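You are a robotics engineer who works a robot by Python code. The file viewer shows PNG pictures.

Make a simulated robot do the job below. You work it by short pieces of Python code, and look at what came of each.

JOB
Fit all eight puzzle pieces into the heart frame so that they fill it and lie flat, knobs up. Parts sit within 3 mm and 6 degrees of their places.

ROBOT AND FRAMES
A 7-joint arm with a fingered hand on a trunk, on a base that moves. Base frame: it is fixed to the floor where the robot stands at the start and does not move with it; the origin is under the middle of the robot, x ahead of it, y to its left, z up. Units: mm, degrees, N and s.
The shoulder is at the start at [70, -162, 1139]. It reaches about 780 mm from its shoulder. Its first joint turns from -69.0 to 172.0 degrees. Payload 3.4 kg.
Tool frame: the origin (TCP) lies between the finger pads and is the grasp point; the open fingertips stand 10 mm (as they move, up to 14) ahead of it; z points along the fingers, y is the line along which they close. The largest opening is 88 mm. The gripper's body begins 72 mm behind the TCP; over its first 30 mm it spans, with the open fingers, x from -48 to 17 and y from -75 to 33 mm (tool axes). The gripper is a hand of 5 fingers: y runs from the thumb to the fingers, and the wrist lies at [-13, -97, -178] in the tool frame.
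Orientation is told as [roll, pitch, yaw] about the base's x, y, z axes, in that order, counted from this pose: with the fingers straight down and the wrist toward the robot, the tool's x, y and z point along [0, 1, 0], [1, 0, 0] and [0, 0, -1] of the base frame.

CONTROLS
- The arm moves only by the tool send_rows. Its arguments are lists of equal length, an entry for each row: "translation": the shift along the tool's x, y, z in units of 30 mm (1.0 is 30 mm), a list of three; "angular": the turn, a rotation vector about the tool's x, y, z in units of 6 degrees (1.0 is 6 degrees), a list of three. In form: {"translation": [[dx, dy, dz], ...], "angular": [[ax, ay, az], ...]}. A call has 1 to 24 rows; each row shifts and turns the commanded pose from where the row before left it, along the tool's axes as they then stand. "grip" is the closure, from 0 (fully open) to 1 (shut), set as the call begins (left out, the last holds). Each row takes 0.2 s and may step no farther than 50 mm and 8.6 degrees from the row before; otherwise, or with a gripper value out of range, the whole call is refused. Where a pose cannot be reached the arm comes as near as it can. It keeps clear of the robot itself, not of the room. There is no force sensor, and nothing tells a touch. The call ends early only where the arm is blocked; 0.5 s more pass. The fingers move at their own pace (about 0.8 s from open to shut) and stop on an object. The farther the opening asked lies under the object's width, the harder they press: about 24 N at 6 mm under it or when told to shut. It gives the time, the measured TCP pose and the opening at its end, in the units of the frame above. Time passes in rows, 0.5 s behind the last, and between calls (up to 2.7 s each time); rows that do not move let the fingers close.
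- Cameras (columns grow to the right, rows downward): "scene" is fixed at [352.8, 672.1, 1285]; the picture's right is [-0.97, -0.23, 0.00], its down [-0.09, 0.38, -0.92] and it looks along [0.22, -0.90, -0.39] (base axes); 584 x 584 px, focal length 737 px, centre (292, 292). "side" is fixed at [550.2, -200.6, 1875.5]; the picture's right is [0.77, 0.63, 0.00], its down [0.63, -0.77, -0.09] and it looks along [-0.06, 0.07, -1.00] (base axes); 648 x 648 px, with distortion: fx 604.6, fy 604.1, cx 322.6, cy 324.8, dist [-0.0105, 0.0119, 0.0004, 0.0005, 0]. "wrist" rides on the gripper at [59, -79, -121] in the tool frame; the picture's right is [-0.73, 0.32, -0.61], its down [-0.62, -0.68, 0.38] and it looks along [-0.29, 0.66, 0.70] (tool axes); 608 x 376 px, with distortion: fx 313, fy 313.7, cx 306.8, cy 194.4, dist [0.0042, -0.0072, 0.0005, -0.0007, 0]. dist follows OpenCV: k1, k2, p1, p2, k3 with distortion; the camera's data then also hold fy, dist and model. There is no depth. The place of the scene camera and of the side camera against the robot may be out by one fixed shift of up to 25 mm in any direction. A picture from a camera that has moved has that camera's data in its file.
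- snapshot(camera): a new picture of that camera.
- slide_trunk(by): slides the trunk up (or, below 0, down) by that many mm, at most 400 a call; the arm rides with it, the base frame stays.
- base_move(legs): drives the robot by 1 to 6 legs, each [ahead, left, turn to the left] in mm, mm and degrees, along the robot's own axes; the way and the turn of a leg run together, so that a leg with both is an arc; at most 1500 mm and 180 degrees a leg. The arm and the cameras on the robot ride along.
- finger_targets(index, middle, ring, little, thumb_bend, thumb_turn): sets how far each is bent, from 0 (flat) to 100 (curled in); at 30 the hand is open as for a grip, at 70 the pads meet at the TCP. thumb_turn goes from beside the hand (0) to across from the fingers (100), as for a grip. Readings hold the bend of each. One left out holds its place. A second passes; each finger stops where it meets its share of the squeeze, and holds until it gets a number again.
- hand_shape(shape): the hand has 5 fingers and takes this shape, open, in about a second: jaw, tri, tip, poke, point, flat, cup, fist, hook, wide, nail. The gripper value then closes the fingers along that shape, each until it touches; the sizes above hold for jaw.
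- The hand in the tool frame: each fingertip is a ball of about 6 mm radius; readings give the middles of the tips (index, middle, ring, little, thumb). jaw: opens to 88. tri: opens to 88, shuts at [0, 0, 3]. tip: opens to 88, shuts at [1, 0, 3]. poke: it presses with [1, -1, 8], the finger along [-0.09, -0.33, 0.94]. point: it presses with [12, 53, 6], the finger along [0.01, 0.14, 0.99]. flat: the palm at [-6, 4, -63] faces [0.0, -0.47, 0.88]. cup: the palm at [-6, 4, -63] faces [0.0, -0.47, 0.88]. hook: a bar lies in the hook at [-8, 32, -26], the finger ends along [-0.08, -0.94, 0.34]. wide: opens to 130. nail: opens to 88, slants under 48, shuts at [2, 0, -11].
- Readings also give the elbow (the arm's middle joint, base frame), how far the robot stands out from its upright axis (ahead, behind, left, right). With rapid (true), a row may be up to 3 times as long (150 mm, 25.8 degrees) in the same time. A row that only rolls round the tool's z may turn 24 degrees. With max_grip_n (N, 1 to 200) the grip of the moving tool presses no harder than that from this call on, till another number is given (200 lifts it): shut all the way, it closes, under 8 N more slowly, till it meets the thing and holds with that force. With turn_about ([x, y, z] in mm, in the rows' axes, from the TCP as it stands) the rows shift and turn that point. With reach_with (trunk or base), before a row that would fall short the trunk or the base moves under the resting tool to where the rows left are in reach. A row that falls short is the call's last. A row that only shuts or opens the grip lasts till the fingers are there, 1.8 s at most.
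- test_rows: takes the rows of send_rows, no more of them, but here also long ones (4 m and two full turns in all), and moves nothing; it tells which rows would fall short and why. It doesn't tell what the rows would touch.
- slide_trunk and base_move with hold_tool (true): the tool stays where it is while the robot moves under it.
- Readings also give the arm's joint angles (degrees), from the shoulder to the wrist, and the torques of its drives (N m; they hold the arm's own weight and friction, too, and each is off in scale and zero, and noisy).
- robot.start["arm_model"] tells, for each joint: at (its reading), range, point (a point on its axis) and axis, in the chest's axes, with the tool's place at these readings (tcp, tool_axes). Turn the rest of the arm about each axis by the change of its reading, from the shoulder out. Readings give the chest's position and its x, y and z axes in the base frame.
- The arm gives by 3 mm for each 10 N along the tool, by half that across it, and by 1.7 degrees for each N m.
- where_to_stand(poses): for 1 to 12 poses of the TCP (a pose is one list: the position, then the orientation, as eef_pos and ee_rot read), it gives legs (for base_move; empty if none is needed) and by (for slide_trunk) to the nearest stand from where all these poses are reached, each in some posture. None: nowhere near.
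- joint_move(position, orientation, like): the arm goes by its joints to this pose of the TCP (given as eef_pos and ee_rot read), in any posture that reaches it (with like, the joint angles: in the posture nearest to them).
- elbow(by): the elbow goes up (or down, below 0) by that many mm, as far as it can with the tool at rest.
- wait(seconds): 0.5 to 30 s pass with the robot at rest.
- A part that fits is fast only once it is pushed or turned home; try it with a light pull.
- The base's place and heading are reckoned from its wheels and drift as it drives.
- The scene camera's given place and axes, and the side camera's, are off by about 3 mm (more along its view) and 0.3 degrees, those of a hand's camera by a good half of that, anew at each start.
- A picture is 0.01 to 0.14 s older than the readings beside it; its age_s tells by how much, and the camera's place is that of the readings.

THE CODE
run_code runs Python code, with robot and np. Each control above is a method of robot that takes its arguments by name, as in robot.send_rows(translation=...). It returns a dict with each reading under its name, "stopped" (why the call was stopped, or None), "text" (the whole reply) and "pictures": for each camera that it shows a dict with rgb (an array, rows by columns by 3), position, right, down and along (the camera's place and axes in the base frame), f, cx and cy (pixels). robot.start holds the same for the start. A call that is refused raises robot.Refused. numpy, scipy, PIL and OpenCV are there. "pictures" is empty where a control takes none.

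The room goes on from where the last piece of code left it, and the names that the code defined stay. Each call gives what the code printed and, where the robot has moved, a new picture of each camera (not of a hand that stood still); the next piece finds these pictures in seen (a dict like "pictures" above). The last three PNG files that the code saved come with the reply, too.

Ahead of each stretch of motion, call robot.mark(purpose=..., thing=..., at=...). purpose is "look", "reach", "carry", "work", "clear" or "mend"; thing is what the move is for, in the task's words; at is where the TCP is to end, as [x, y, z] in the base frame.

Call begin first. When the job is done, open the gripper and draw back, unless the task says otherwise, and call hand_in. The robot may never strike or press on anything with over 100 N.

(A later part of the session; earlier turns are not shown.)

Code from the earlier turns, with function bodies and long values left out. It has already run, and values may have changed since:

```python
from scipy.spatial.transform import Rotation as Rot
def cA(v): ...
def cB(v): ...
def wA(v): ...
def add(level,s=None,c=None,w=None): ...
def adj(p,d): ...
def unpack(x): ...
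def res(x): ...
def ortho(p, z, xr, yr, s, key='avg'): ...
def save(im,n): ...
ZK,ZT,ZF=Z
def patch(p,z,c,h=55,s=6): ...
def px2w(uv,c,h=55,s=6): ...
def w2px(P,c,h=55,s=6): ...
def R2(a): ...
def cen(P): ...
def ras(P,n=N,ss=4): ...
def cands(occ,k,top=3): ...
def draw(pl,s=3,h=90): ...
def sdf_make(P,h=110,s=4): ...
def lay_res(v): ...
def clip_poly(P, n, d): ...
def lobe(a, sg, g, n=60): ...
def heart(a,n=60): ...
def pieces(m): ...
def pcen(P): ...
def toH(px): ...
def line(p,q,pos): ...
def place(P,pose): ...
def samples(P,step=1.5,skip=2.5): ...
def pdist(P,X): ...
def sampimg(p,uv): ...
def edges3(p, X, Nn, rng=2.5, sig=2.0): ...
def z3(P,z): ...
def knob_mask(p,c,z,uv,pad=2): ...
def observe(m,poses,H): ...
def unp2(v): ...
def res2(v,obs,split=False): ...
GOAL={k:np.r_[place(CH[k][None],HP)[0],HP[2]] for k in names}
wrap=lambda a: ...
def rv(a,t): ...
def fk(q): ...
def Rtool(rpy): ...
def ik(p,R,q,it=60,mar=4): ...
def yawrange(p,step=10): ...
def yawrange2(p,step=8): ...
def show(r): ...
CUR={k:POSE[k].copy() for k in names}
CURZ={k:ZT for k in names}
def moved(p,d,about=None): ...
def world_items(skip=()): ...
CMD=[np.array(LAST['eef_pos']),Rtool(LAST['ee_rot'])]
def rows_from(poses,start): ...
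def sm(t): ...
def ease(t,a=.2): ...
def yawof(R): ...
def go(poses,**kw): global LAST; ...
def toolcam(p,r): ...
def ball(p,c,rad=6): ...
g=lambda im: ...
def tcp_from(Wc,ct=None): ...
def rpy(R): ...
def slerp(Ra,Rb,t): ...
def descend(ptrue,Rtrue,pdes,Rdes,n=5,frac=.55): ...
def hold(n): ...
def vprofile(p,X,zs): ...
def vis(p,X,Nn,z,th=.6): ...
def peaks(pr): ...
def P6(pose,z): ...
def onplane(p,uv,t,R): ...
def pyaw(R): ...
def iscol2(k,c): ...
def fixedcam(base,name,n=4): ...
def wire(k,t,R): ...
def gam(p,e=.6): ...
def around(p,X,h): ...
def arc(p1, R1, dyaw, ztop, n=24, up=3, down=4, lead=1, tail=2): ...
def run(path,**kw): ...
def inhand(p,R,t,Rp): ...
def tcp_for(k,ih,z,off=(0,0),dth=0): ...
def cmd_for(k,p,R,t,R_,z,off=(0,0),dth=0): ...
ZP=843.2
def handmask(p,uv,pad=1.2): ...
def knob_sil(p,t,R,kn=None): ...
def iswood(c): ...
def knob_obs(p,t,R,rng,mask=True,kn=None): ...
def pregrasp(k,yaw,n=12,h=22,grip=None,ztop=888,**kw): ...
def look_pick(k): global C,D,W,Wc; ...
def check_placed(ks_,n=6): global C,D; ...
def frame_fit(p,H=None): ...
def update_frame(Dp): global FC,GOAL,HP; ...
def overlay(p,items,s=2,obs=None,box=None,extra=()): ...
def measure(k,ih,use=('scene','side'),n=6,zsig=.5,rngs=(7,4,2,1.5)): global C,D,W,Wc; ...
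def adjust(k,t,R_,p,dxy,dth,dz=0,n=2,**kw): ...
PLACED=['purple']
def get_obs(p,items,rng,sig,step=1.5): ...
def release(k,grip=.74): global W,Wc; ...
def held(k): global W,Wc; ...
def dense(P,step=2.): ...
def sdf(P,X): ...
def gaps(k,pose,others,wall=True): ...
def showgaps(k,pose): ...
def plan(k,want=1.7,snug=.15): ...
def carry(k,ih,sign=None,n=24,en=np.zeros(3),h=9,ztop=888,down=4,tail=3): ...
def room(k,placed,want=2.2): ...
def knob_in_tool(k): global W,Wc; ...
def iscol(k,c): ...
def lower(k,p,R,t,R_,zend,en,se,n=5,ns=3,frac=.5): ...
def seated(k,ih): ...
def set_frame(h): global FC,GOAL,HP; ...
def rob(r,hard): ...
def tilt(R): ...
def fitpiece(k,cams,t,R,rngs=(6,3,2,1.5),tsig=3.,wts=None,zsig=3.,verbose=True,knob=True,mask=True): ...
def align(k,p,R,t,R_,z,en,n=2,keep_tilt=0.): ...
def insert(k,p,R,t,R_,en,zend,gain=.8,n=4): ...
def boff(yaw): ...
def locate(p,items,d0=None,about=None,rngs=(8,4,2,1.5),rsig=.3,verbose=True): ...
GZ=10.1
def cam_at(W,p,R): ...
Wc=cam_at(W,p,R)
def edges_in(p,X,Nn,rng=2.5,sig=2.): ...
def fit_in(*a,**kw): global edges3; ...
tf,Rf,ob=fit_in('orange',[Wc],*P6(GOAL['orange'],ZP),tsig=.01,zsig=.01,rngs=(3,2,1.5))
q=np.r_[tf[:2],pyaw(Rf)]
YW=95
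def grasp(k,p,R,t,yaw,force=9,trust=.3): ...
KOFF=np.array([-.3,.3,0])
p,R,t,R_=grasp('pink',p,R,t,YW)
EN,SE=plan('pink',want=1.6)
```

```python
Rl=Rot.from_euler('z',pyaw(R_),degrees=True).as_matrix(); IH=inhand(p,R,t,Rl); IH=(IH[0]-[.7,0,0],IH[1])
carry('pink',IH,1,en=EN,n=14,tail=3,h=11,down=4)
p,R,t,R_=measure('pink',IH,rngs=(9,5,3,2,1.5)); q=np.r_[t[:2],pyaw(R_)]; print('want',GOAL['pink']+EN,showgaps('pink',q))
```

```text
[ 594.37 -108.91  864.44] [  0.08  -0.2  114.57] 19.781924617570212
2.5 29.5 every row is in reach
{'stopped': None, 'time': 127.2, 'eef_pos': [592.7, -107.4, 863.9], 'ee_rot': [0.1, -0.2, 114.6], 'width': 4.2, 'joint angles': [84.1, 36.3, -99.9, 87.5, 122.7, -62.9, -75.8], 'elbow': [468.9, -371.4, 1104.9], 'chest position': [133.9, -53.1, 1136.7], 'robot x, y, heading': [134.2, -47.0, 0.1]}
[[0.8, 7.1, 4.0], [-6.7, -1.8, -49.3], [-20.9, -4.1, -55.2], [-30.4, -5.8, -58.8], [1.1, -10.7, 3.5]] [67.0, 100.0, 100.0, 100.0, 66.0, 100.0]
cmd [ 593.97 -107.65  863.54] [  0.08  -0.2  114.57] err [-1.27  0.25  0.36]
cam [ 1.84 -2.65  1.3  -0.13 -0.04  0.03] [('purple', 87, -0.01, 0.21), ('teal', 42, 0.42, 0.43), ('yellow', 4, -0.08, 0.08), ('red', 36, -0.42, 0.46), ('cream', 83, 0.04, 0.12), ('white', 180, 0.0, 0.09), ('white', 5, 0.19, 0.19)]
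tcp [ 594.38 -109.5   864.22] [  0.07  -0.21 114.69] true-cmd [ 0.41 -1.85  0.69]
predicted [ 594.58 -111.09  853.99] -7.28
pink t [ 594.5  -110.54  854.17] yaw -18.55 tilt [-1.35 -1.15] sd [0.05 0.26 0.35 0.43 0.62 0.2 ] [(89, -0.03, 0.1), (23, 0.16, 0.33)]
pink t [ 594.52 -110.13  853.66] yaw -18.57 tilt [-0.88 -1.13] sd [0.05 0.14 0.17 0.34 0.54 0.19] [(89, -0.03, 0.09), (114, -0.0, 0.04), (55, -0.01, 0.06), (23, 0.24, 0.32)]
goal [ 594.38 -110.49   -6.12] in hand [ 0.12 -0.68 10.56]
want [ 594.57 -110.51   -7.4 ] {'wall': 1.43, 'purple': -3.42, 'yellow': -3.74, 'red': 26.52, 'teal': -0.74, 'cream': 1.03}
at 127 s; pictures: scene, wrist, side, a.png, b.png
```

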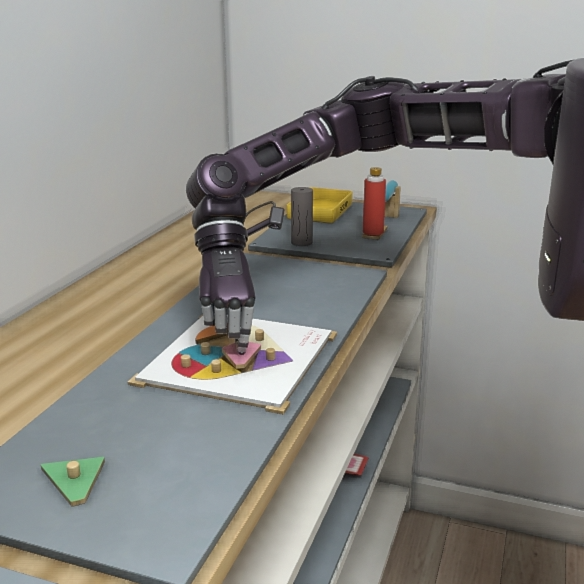

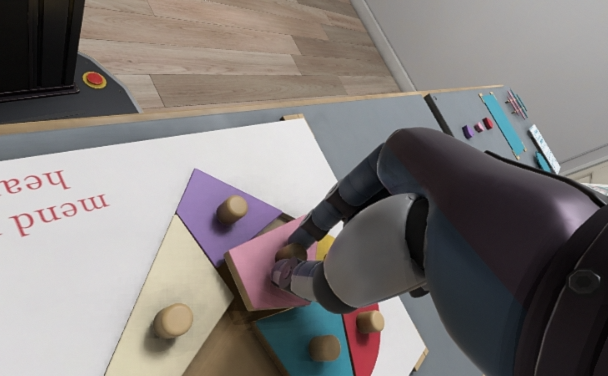

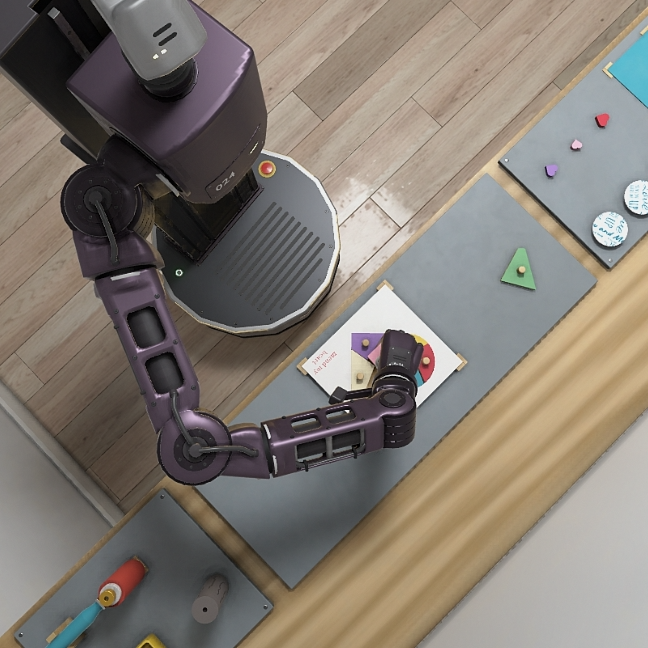

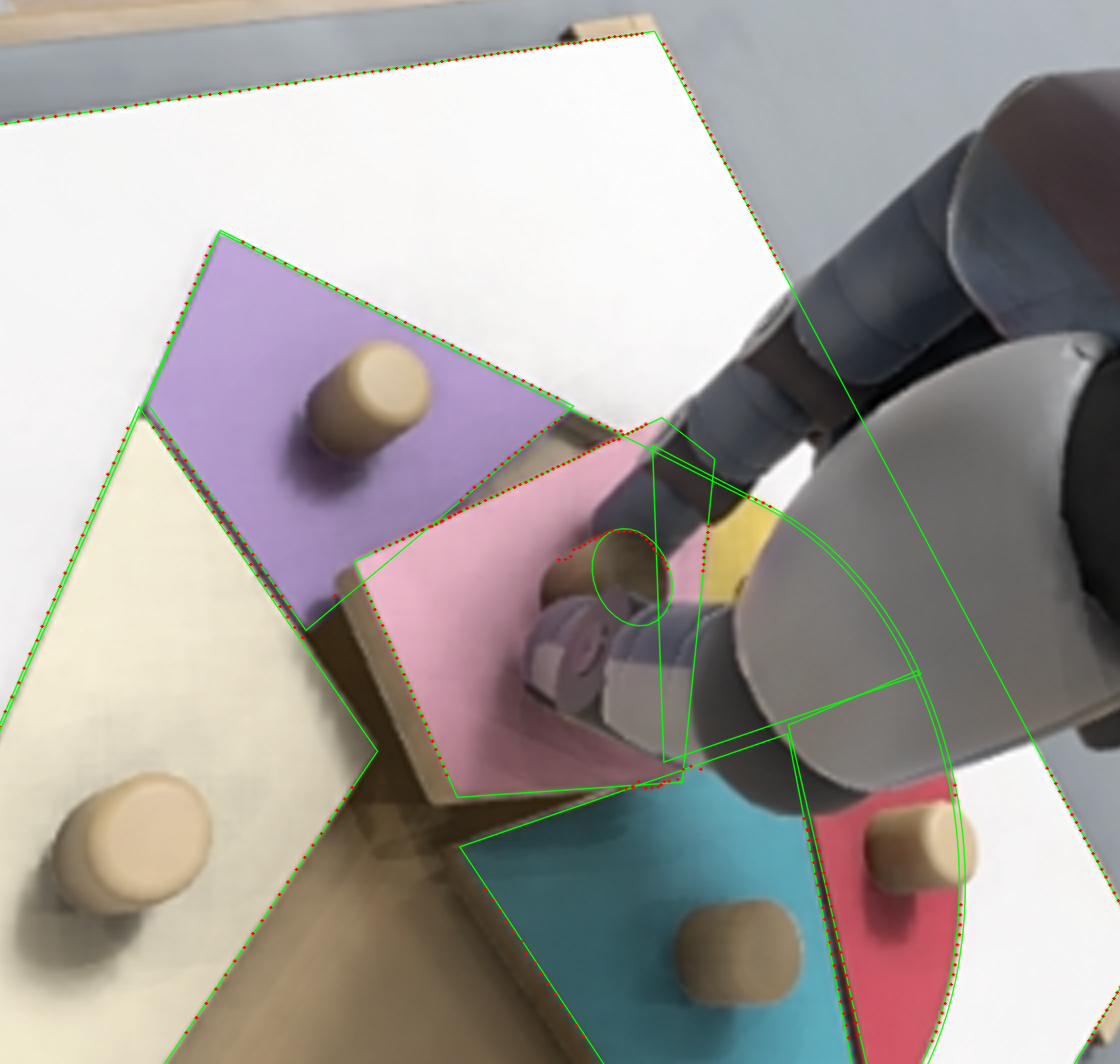

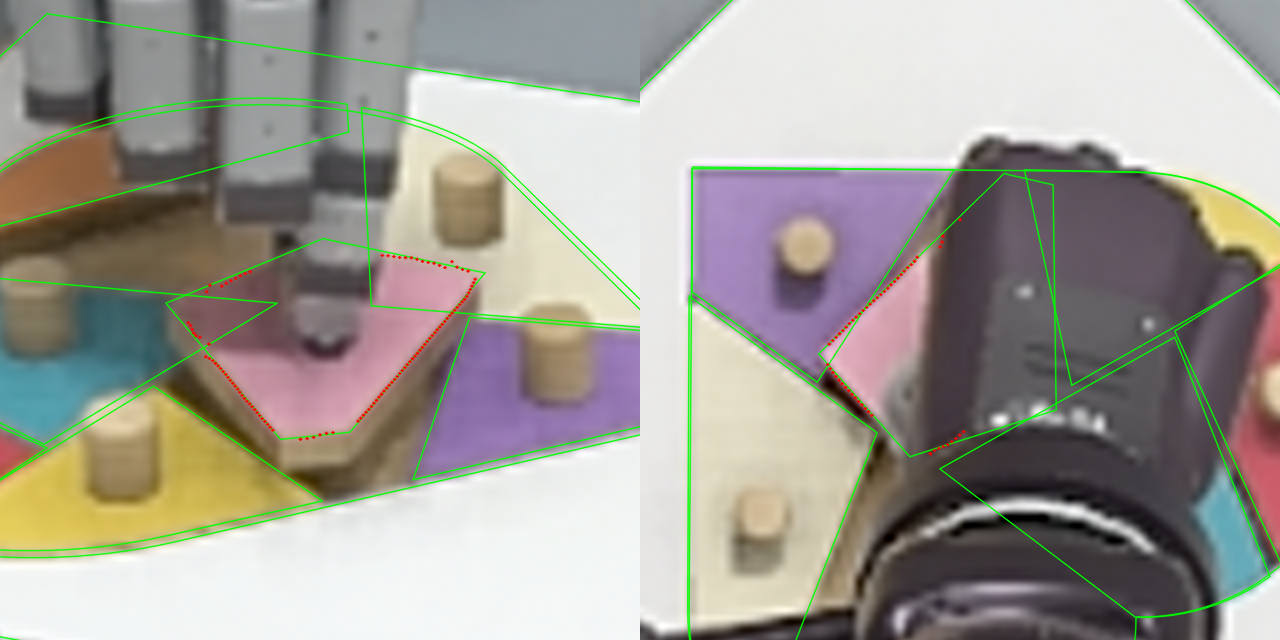

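```python
CUR['purple']=np.array([558.75,-118.05,-5.7]); EN,SE=plan('pink',want=1.5)
def align2(k,p,R,t,R_,z,en,keep_tilt=.3,nr=3):
    tl=tilt(R_)*keep_tilt; Rl=Rot.from_rotvec(np.r_[-tl,0],degrees=True).as_matrix()@R_
    a,Ra=cmd_for(k,p,R,t,Rl,z,en[:2],en[2]); d=a-CMD[0]
    seq=[(float(sm(i/nr)),0) for i in range(1,nr+1)]+[(1,.55),(1,1)]
    return run([(CMD[0]+np.r_[d[:2]*h,d[2]*zz],slerp(CMD[1],Ra,h)) for h,zz in seq])
IH=inhand(p,R,t,R_)
align2('pink',p,R,t,R_,ZP+7.3,EN)
p,R,t,R_=measure('pink',IH,rngs=(5,3,2,1.5)); q=np.r_[t[:2],pyaw(R_)]; print('want',GOAL['pink']+EN,showgaps('pink',q))
```

```text
entry [ 0.24 -0.02 -1.03] {'wall': 0.72, 'purple': 1.06, 'yellow': 1.71, 'red': 25.72, 'teal': 1.17, 'cream': 1.14}
seat [0.7  0.91 0.  ] {'wall': 0.25, 'purple': 2.07, 'yellow': 0.68, 'red': 24.53, 'teal': 0.77, 'cream': 2.03} {'green': 1.95}
5.5 1.7 every row is in reach
{'stopped': None, 'time': 128.7, 'eef_pos': [594.3, -106.6, 859.1], 'ee_rot': [0.7, -1.1, 126.3], 'width': 4.4, 'joint angles': [82.3, 32.2, -97.9, 80.5, 124.6, -72.5, -87.3], 'elbow': [477.5, -352.2, 1096.6], 'chest position': [134.0, -53.0, 1136.7], 'robot x, y, heading': [134.2, -47.0, 0.1]}
[[0.8, 7.1, 4.0], [-6.7, -1.8, -49.3], [-20.9, -4.1, -55.2], [-30.4, -5.8, -58.8], [-0.6, -11.2, 2.6]] [67.0, 100.0, 100.0, 100.0, 66.0, 100.0]
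cmd [ 594.12 -108.16  860.38] [  0.55  -1.09 125.98] err [ 0.18  1.56 -1.28]
cam [ 1.57 -3.09  1.17  0.05 -0.13 -0.07] [('purple', 89, 0.08, 0.18), ('teal', 40, 0.21, 0.22), ('yellow', 6, -0.27, 0.31), ('red', 33, -0.31, 0.36), ('cream', 106, -0.01, 0.09), ('white', 170, -0.03, 0.12)]
tcp [ 595.01 -109.4   860.68] [  0.5   -1.15 126.3 ] true-cmd [ 0.89 -1.25  0.3 ]
predicted [ 595.11 -109.9   850.11] -6.96
pink t [ 595.93 -108.97  849.42] yaw 0.05 tilt [ 0.02 -1.04] sd [0.05 0.2  0.29 0.41 0.74 0.22] [(96, -0.08, 0.14), (22, 0.37, 0.44)]
pink t [ 595.93 -109.03  850.04] yaw -0.05 tilt [ 1.17 -1.29] sd [0.04 0.13 0.16 0.33 0.56 0.2 ] [(98, -0.04, 0.11), (129, 0.03, 0.08), (57, 0.07, 0.1), (23, 0.29, 0.33)]
goal [ 594.38 -110.49   -6.12] in hand [-1.05 -0.45 10.63]
want [ 594.63 -110.51   -7.15] {'wall': -0.74, 'purple': 0.41, 'yellow': -1.76, 'red': 22.27, 'teal': -1.66, 'cream': 1.06}
at 129 s; pictures: scene, wrist, side, a.png, b.png
```

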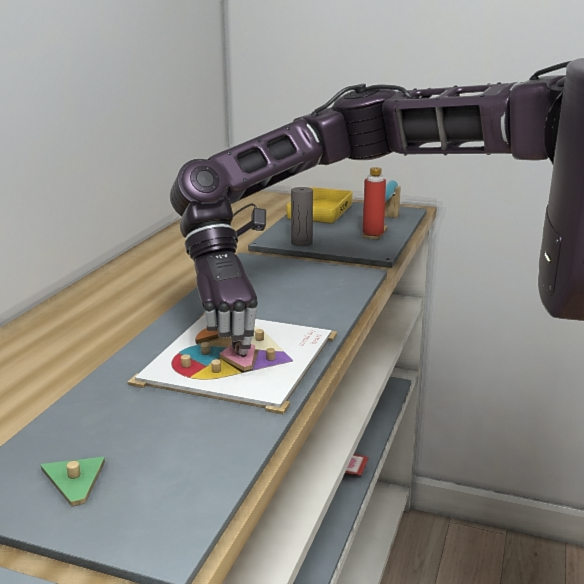

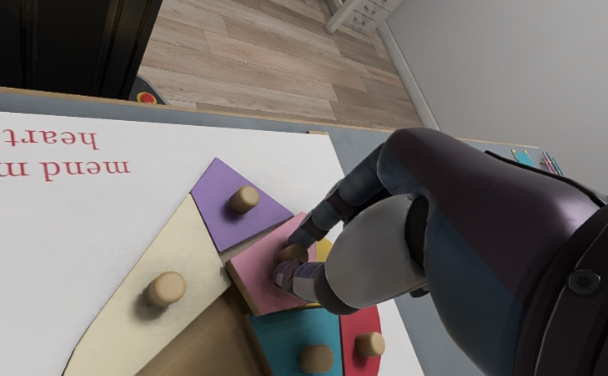

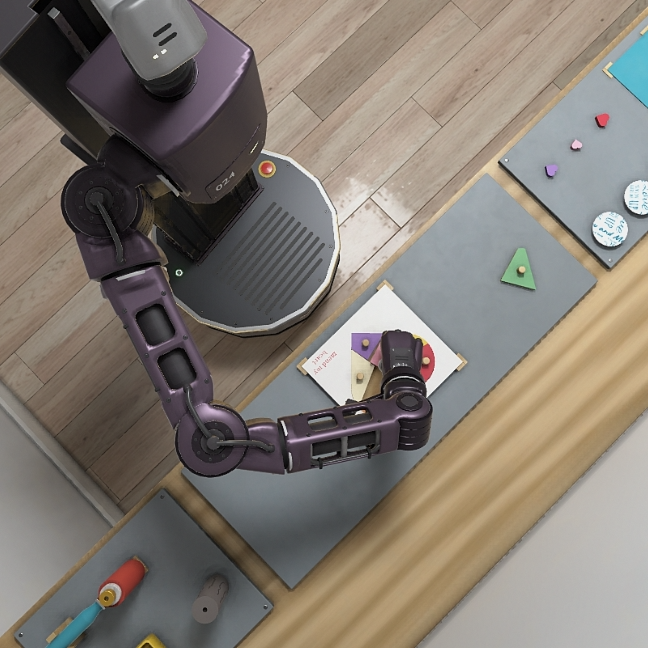

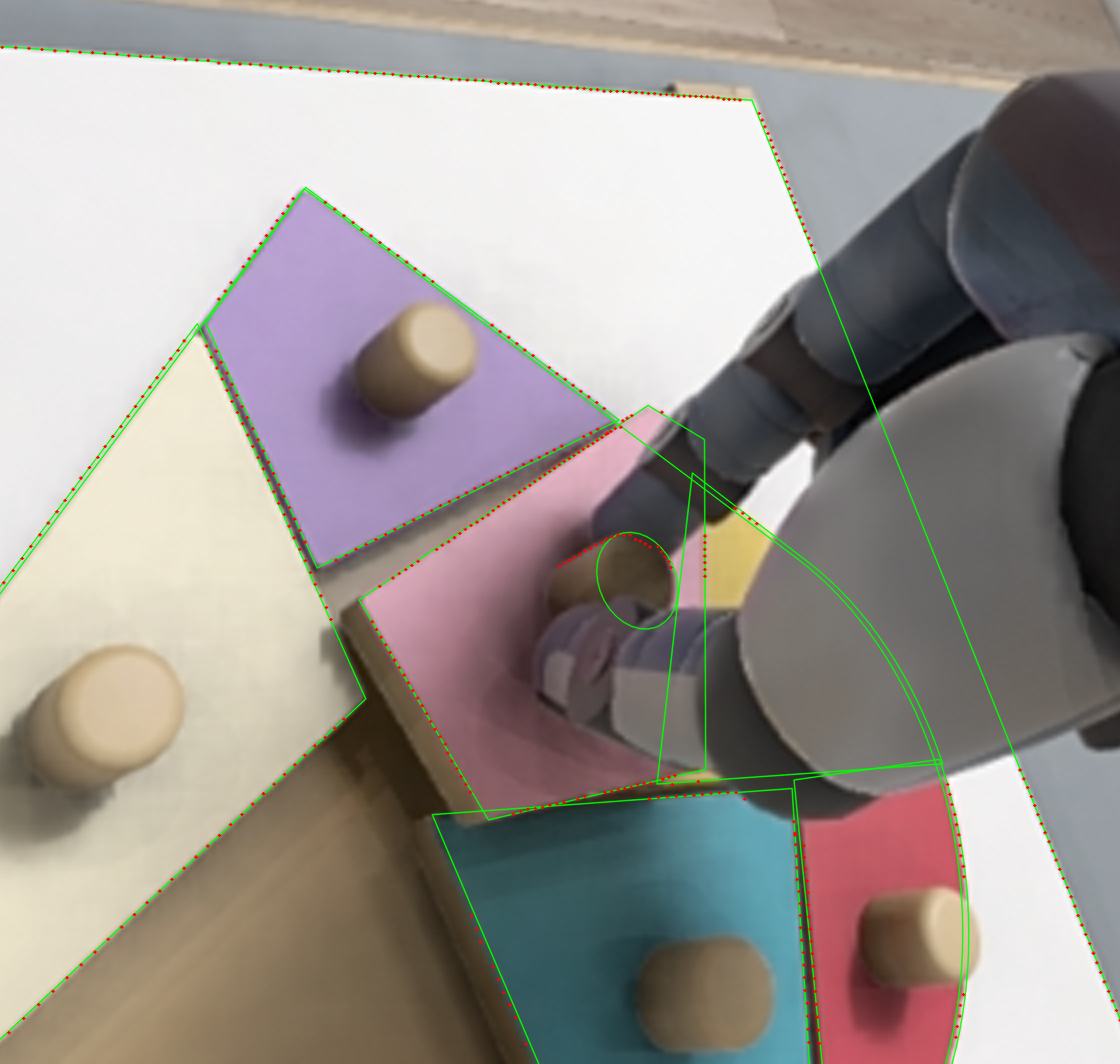

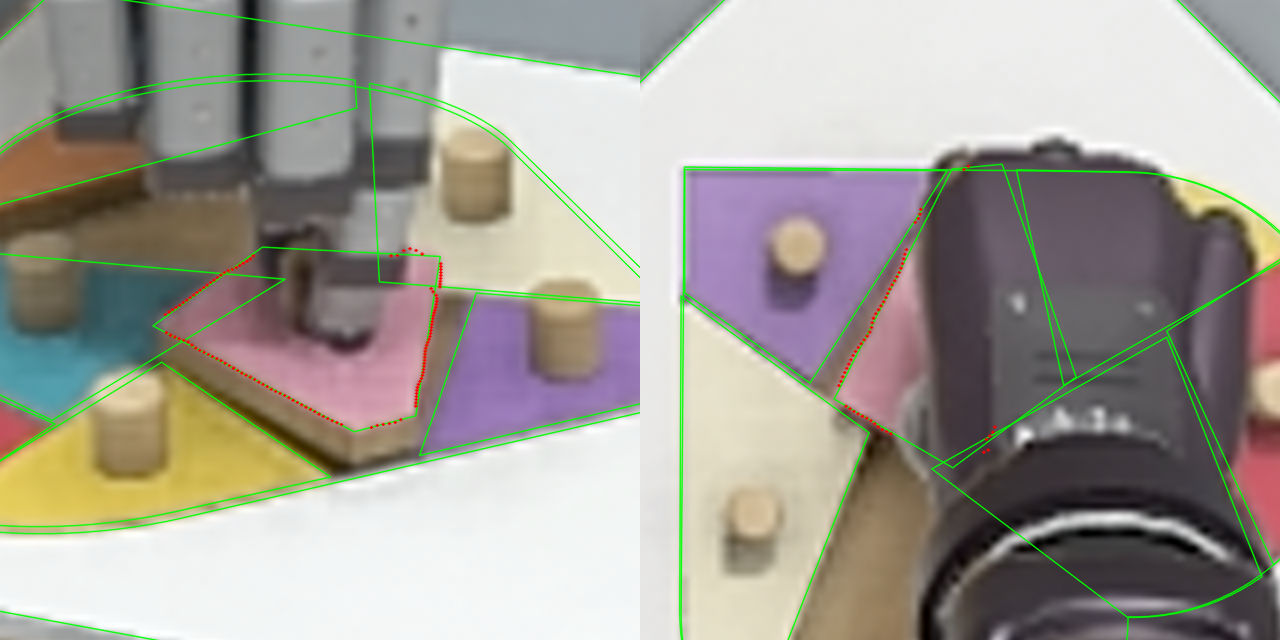

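```python
IH=inhand(p,R,t,R_); y0=pyaw(R_)
p,R,t,R_=measure('pink',IH,rngs=(4,2,1.5)); print('roll since',pyaw(R_)-y0)
IH=inhand(p,R,t,R_)
Rl=Rot.from_rotvec(np.r_[-tilt(R_)*.5,0],degrees=True).as_matrix()@R_
a,Ra=cmd_for('pink',p,R,t,Rl,ZP+7.3,EN[:2],EN[2]); d=a-CMD[0]; print(d)
run([(CMD[0]+np.r_[d[:2]*h*.8,d[2]+zz],slerp(CMD[1],Ra,h)) for h,zz in[(.3,.8),(.8,.8),(1,.4),(1,0)]])
p,R,t,R_=measure('pink',IH,rngs=(5,3,2,1.5)); q=np.r_[t[:2],pyaw(R_)]; print('want',GOAL['pink']+EN,showgaps('pink',q))
```

```text
cam [ 1.59 -3.11  1.18  0.06 -0.12 -0.07] [('purple', 89, 0.09, 0.18), ('teal', 35, 0.16, 0.18), ('yellow', 6, -0.26, 0.3), ('red', 33, -0.31, 0.34), ('cream', 106, -0.01, 0.1), ('white', 170, -0.04, 0.12)]
tcp [ 595.03 -109.42  860.68] [  0.51  -1.17 126.3 ] true-cmd [ 0.91 -1.26  0.3 ]
predicted [ 595.94 -109.04  850.04] -0.05
pink t [ 595.94 -108.89  849.83] yaw 0.05 tilt [ 1.4  -1.13] sd [0.04 0.19 0.27 0.37 0.68 0.21] [(102, -0.04, 0.11), (24, 0.29, 0.4)]
pink t [ 595.95 -109.01  849.99] yaw -0.07 tilt [ 1.28 -1.5 ] sd [0.04 0.13 0.16 0.34 0.55 0.2 ] [(101, -0.06, 0.12), (129, 0.03, 0.05), (57, 0.07, 0.11), (24, 0.23, 0.32)]
goal [ 594.38 -110.49   -6.12] in hand [-1.07 -0.43 10.67]
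roll since -0.018442210673648415
[-1.2  -1.28  0.52]
3.6 1.4 every row is in reach
{'stopped': None, 'time': 129.9, 'eef_pos': [593.9, -106.8, 859.1], 'ee_rot': [1.4, -1.0, 119.2], 'width': 4.4, 'joint angles': [82.8, 34.0, -99.3, 83.2, 124.5, -67.2, -81.2], 'elbow': [471.5, -357.4, 1100.7], 'chest position': [133.8, -53.1, 1140.3], 'robot x, y, heading': [134.2, -47.0, 0.1]}
[[0.8, 7.1, 4.0], [-6.7, -1.8, -49.3], [-20.9, -4.1, -55.2], [-30.4, -5.8, -58.8], [-0.6, -11.2, 2.6]] [67.0, 100.0, 100.0, 100.0, 66.0, 100.0]
cmd [ 593.16 -109.18  860.9 ] [  1.53  -1.01 118.88] err [ 0.74  2.38 -1.8 ]
cam [ 1.96 -1.42  1.68  0.01 -0.11  0.03] [('purple', 91, 0.08, 0.21), ('teal', 37, 0.28, 0.29), ('yellow', 4, -0.26, 0.26), ('red', 34, -0.34, 0.34), ('cream', 93, 0.04, 0.11), ('white', 173, -0.04, 0.12)]
tcp [ 594.54 -109.48  860.67] [  1.3   -1.03 119.18] true-cmd [ 1.39 -0.3  -0.23]
predicted [ 595.39 -109.28  849.97] -7.16
pink t [ 595.45 -109.21  850.02] yaw -6.04 tilt [ 0.72 -1.12] sd [0.04 0.19 0.27 0.35 0.62 0.2 ] [(99, -0.03, 0.07), (24, 0.2, 0.21)]
pink t [ 595.45 -109.21  850.  ] yaw -6.03 tilt [ 0.67 -1.21] sd [0.04 0.12 0.16 0.31 0.53 0.19] [(100, -0.03, 0.08), (132, 0.04, 0.07), (58, 0.09, 0.1), (23, 0.15, 0.22)]
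goal [ 594.38 -110.49   -6.12] in hand [-1.16 -0.4  10.65]
want [ 594.63 -110.51   -7.15] {'wall': 0.17, 'purple': 2.51, 'yellow': 0.14, 'red': 24.0, 'teal': 0.54, 'cream': 2.37}
at 130 s; pictures: scene, wrist, side, a.png, b.png
```

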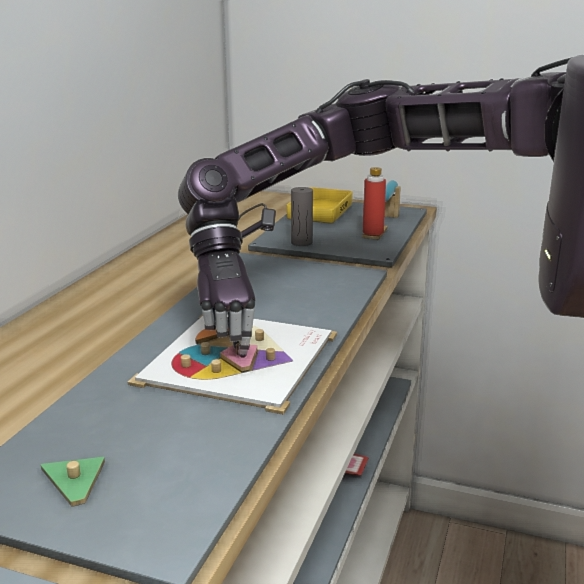

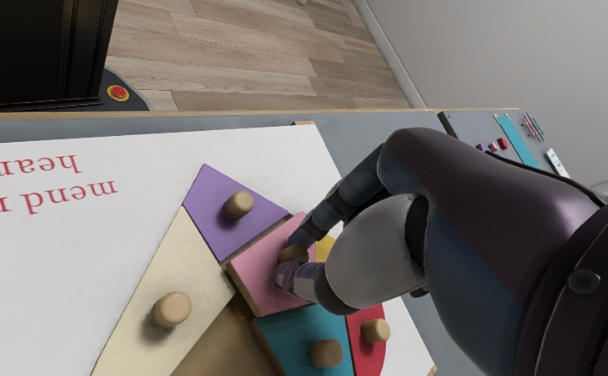

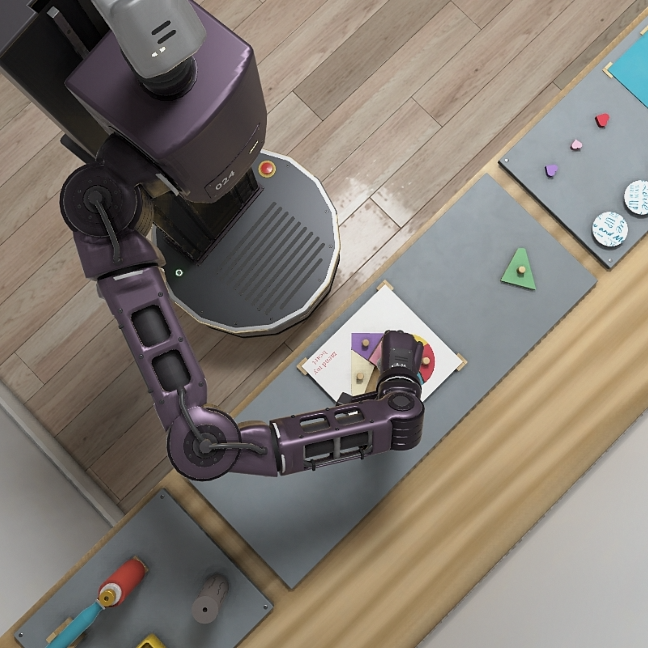

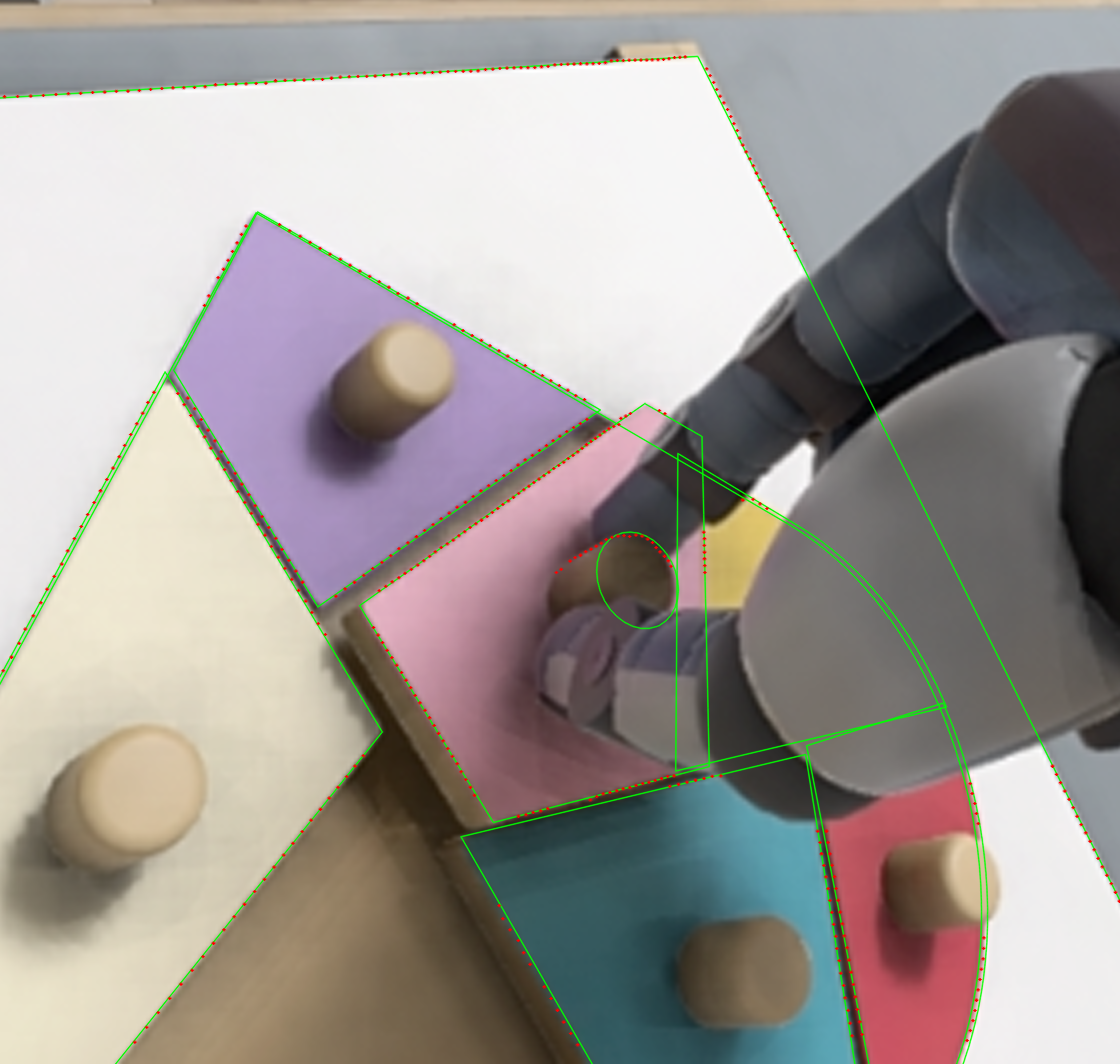

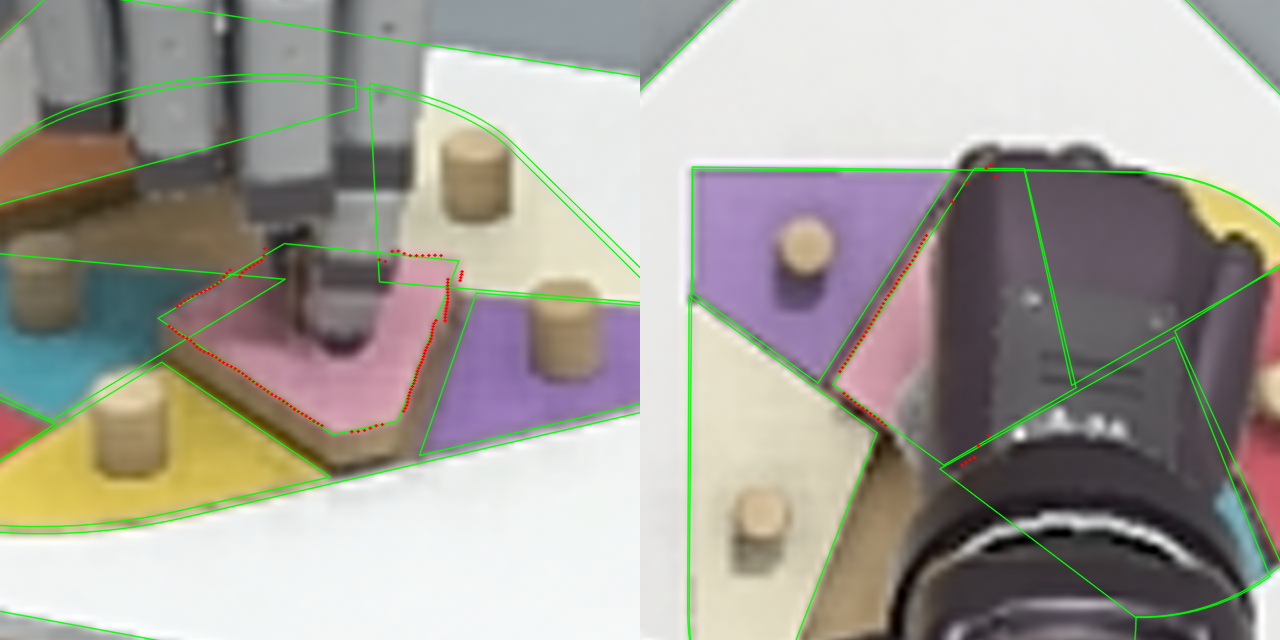

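```python
IH=inhand(p,R,t,R_)
Rn=Rot.from_euler('z',-1.,degrees=True).as_matrix()@CMD[1]; dz=ZP-t[2]
run([(CMD[0]+np.array([-.45,-.65,dz*z]),Rn) for z in(0,.15,.5,.85,1.)])
p,R,t,R_=seated('pink',IH)
```

```text
1.0 2.4 every row is in reach
{'stopped': None, 'time': 131.1, 'eef_pos': [591.4, -108.5, 853.7], 'ee_rot': [1.5, -1.1, 118.3], 'width': 3.7, 'joint angles': [81.9, 34.5, -99.3, 83.6, 123.9, -66.1, -80.7], 'elbow': [473.1, -360.7, 1096.4], 'chest position': [133.8, -53.4, 1140.3], 'robot x, y, heading': [134.2, -47.0, 0.1]}
[[0.8, 7.1, 4.0], [-6.7, -1.8, -49.3], [-20.9, -4.1, -55.2], [-30.4, -5.8, -58.8], [-1.2, -10.7, 2.0]] [66.0, 100.0, 100.0, 100.0, 66.0, 100.0]
cmd [ 592.71 -109.83  854.1 ] [  1.53  -1.01 117.88] err [-1.31  1.33 -0.4 ]
cam [ 1.68 -2.04  1.19  0.   -0.05  0.03] [('purple', 92, 0.14, 0.24), ('teal', 27, 0.33, 0.34), ('yellow', 7, 0.17, 0.21), ('red', 35, -0.32, 0.36), ('cream', 96, 0.06, 0.11), ('white', 164, -0.01, 0.1)]
tcp [ 592.96 -110.44  854.12] [  1.28  -1.1  118.21] true-cmd [ 0.25 -0.61  0.01]
predicted [ 593.86 -110.17  843.44] -7.01
pink t [ 593.85 -110.03  843.29] yaw -7.88 tilt [ 0.15 -2.02] sd [0.05 0.33 0.43 0.47 0.63 0.2 ] [(82, -0.03, 0.06), (21, 0.14, 0.23)]
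pink t [ 593.86 -110.31  843.67] yaw -7.86 tilt [-0.17 -2.24] sd [0.05 0.17 0.23 0.33 0.57 0.2 ] [(83, -0.03, 0.06), (33, 0.05, 0.08), (65, -0.07, 0.13), (21, 0.19, 0.19)]
goal [ 594.38 -110.49   -6.12] in hand [-1.08 -0.51 10.42]
pink t [ 593.87 -110.02  843.2 ] yaw -7.78 tilt [-0. -0.] sd [0.05 0.07 0.01 0.01 0.01 0.19] [(83, 0.02, 0.09), (33, 0.42, 0.42), (63, -0.07, 0.1), (20, 0.4, 0.64)]
flat - goal [-0.52  0.47 -1.66] {'wall': -0.11, 'purple': 0.08, 'yellow': 1.48, 'red': 25.93, 'teal': 1.91, 'cream': 1.65}
at 131 s; pictures: scene, wrist, side, a.png, b.png
```

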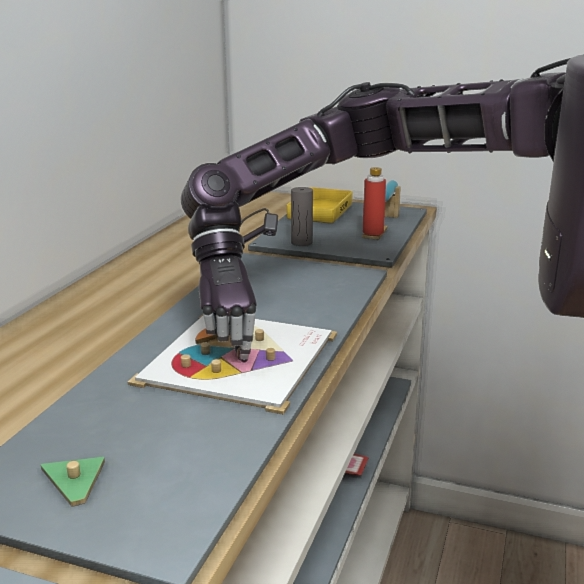

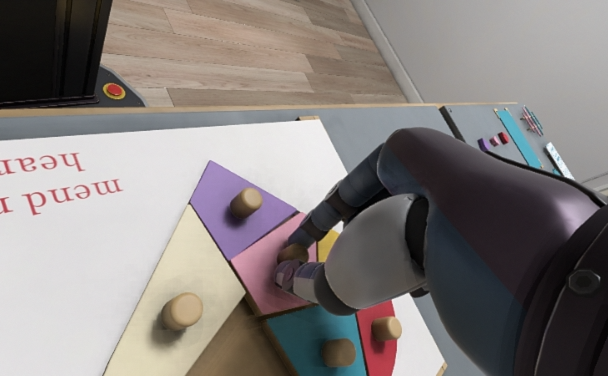

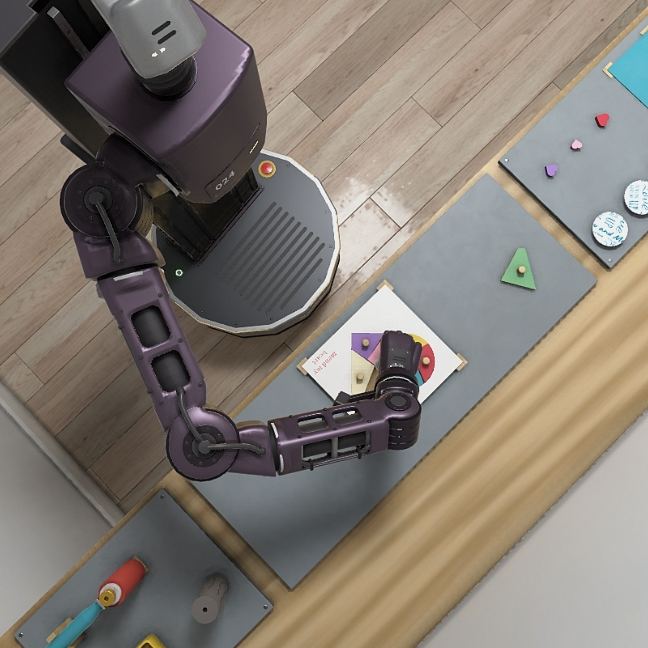

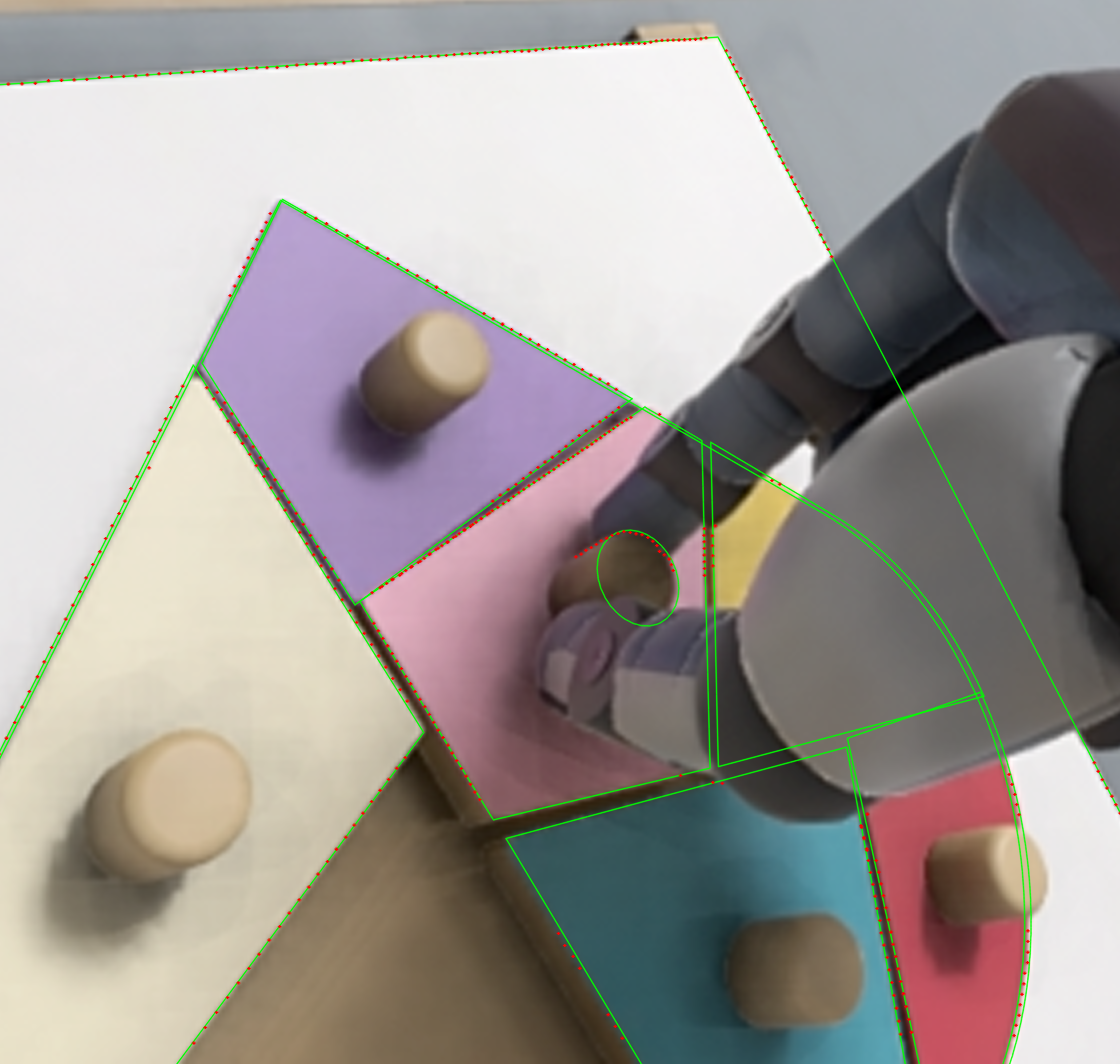

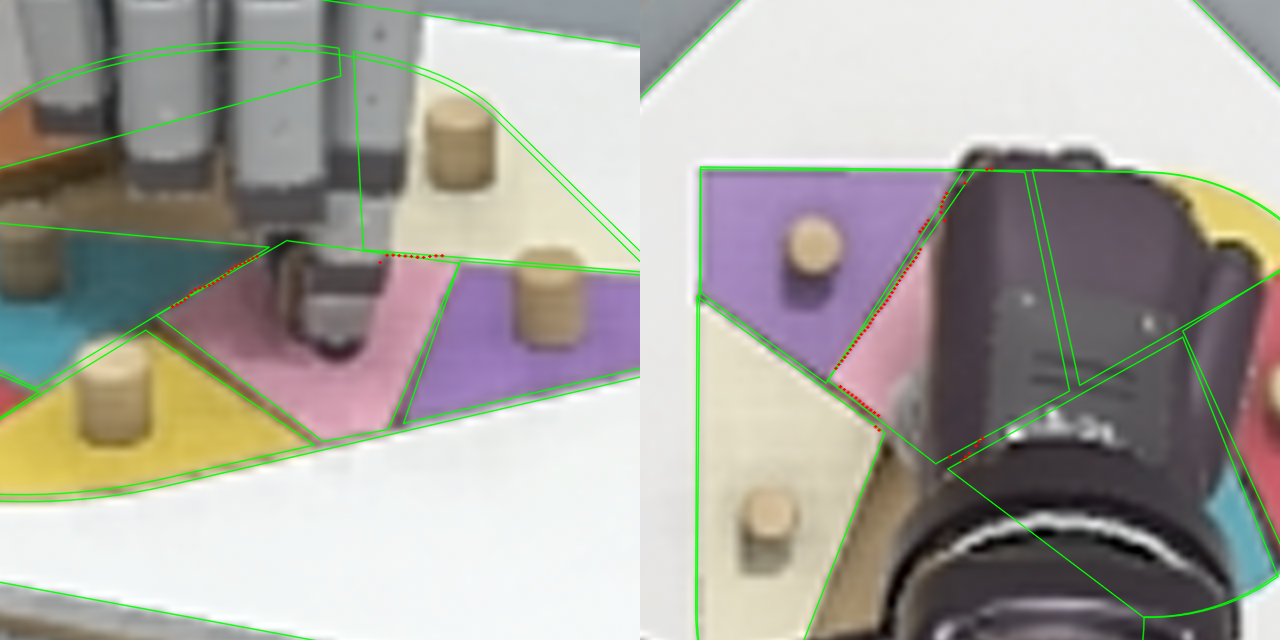

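```python
PLACED.append('pink'); CURZ['pink']=ZP
for q in([593.87,-110.1,-7.8],[594.5,-109.6,-6.2]):
    CUR['pink']=np.array(q); e,m=room('green',PLACED,1.8); print(e,showgaps('green',GOAL['green']+e))
CUR['pink']=np.array([593.87,-110.1,-7.8])
release('pink')
YW=84; BOFF=np.array([-1.,-.7,1.])
p,R,t,R_=pregrasp('green',YW,n=13,h=20)
o=check_placed(PLACED); update_frame(D)
```

```text
[-0.54 -0.66  0.2 ] {'wall': 1.26, 'teal': 1.25, 'cream': 1.41, 'orange': 1.33, 'pink': 1.83}
[-0.54 -0.66  0.2 ] {'wall': 1.26, 'teal': 1.25, 'cream': 1.41, 'orange': 1.33, 'pink': 2.64}
{'stopped': None, 'time': 132.6, 'eef_pos': [591.2, -108.3, 853.6], 'ee_rot': [1.5, -1.1, 118.3], 'width': 21.8, 'joint angles': [81.9, 34.5, -99.3, 83.7, 123.9, -66.1, -80.7], 'elbow': [473.1, -360.7, 1096.4], 'chest position': [133.7, -53.3, 1140.3], 'robot x, y, heading': [134.2, -47.0, 0.1]}
[[-0.4, 17.8, 3.6], [-6.5, -2.0, -40.4], [-20.7, -6.7, -47.3], [-31.5, -6.6, -52.6], [-0.5, -18.0, 2.8]] [58.0, 93.0, 95.0, 97.0, 60.0, 100.0]
cmd [ 592.71 -109.83  854.1 ] [  1.53  -1.01 117.88] err [-1.51  1.53 -0.5 ]
cam [ 1.76 -2.02  1.13 -0.02 -0.05  0.03] [('purple', 93, 0.16, 0.23), ('teal', 30, 0.46, 0.46), ('yellow', 7, 0.3, 0.3), ('red', 31, -0.37, 0.37), ('cream', 95, 0.07, 0.11), ('white', 163, -0.02, 0.09)]
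[ 592.77 -110.23  854.04] [  1.3   -1.07 118.24]
pink t [ 593.91 -110.35  843.2 ] yaw -7.94 tilt [ 0. -0.] sd [0.05 0.07 0.01 0.01 0.01 0.2 ] [(78, 0.03, 0.08), (20, 0.16, 0.16)]
goal [ 594.38 -110.49   -6.12]
3.9 31.3 every row is in reach
{'stopped': None, 'time': 135.6, 'eef_pos': [683.7, 151.8, 868.0], 'ee_rot': [0.2, 0.0, 84.2], 'width': 21.8, 'joint angles': [81.3, -11.7, -96.8, 36.8, 115.2, -51.6, -46.1], 'elbow': [497.8, -120.7, 1091.4], 'chest position': [133.0, -52.1, 1139.6], 'robot x, y, heading': [134.2, -47.0, 0.1]}
[[-0.4, 17.8, 3.6], [-6.5, -2.0, -40.4], [-21.3, -6.0, -45.9], [-29.8, -6.7, -51.6], [-0.5, -18.0, 2.8]] [58.0, 93.0, 95.0, 96.0, 60.0, 100.0]
cmd [685.65 148.55 868.27] [-0.  0. 84.] err [-1.95  3.25 -0.27]
cam [ 0.48 -2.87  0.97 -0.01  0.01  0.17] [('green', 95, -0.01, 0.08)]
tcp [683.7  150.36 868.81] [ 0.24 -0.12 84.28] true-cmd [-1.96  1.81  0.55]
green t [684.69 147.88 839.17] yaw 90.90 tilt [ 0. -0.] sd [0.04 0.05 0.01 0.01 0.01 0.12] [(155, 0.04, 0.08), (30, 0.08, 0.16)]
model [ 684.65  147.85 -269.1 ]
purple t [ 559.83 -119.27  843.2 ] yaw -7.03 tilt [ 0. -0.] sd [0.18 0.21 0.01 0.01 0.01 0.84] [(86, 0.05, 0.18)]
   goal [ 559.08 -117.84   -6.12] cur [ 558.75 -118.05   -5.7 ]
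yellow t [614.95 -72.7  843.2 ] yaw -6.94 tilt [-0.  0.] sd [0.16 0.26 0.01 0.01 0.01 0.57] [(86, -0.04, 0.08)]
   goal [614.58 -73.96  -6.12] cur [615.15 -73.1   -6.8 ]
red t [655.71 -77.29 843.2 ] yaw -3.65 tilt [ 0. -0.] sd [0.16 0.18 0.01 0.01 0.01 0.47] [(146, 0.08, 0.16)]
   goal [656.08 -78.34  -6.12] cur [655.9 -77.3  -4.2]
teal t [ 643.48 -114.07  843.2 ] yaw -7.02 tilt [-0. -0.] sd [0.14 0.12 0.01 0.01 0.01 0.37] [(172, -0.01, 0.07)]
   goal [ 642.74 -114.03   -6.12] cur [ 643.35 -114.05   -7.1 ]
cream t [ 586.8  -167.74  843.2 ] yaw -5.95 tilt [ 0. -0.] sd [0.15 0.16 0.01 0.01 0.01 0.22] [(207, 0.11, 0.11)]
   goal [ 587.73 -167.28   -6.12] cur [ 586.65 -167.45   -5.95]
orange t [ 648.83 -183.5   843.2 ] yaw -5.80 tilt [ 0. -0.] sd [0.2  0.22 0.01 0.01 0.01 0.38] [(163, 0.16, 0.17)]
   goal [ 648.01 -183.48   -6.12] cur [ 648.45 -183.85   -5.6 ]
pink t [ 593.9  -110.13  843.2 ] yaw -8.23 tilt [-0.  0.] sd [0.14 0.18 0.01 0.01 0.01 0.62] [(133, -0.16, 0.17)]
   goal [ 594.38 -110.49   -6.12] cur [ 593.91 -110.35   -7.94]
frame [ 595.67 -126.26   -6.14] 512
at 136 s; pictures: scene, wrist, side, c.png, a.png, b.png
```

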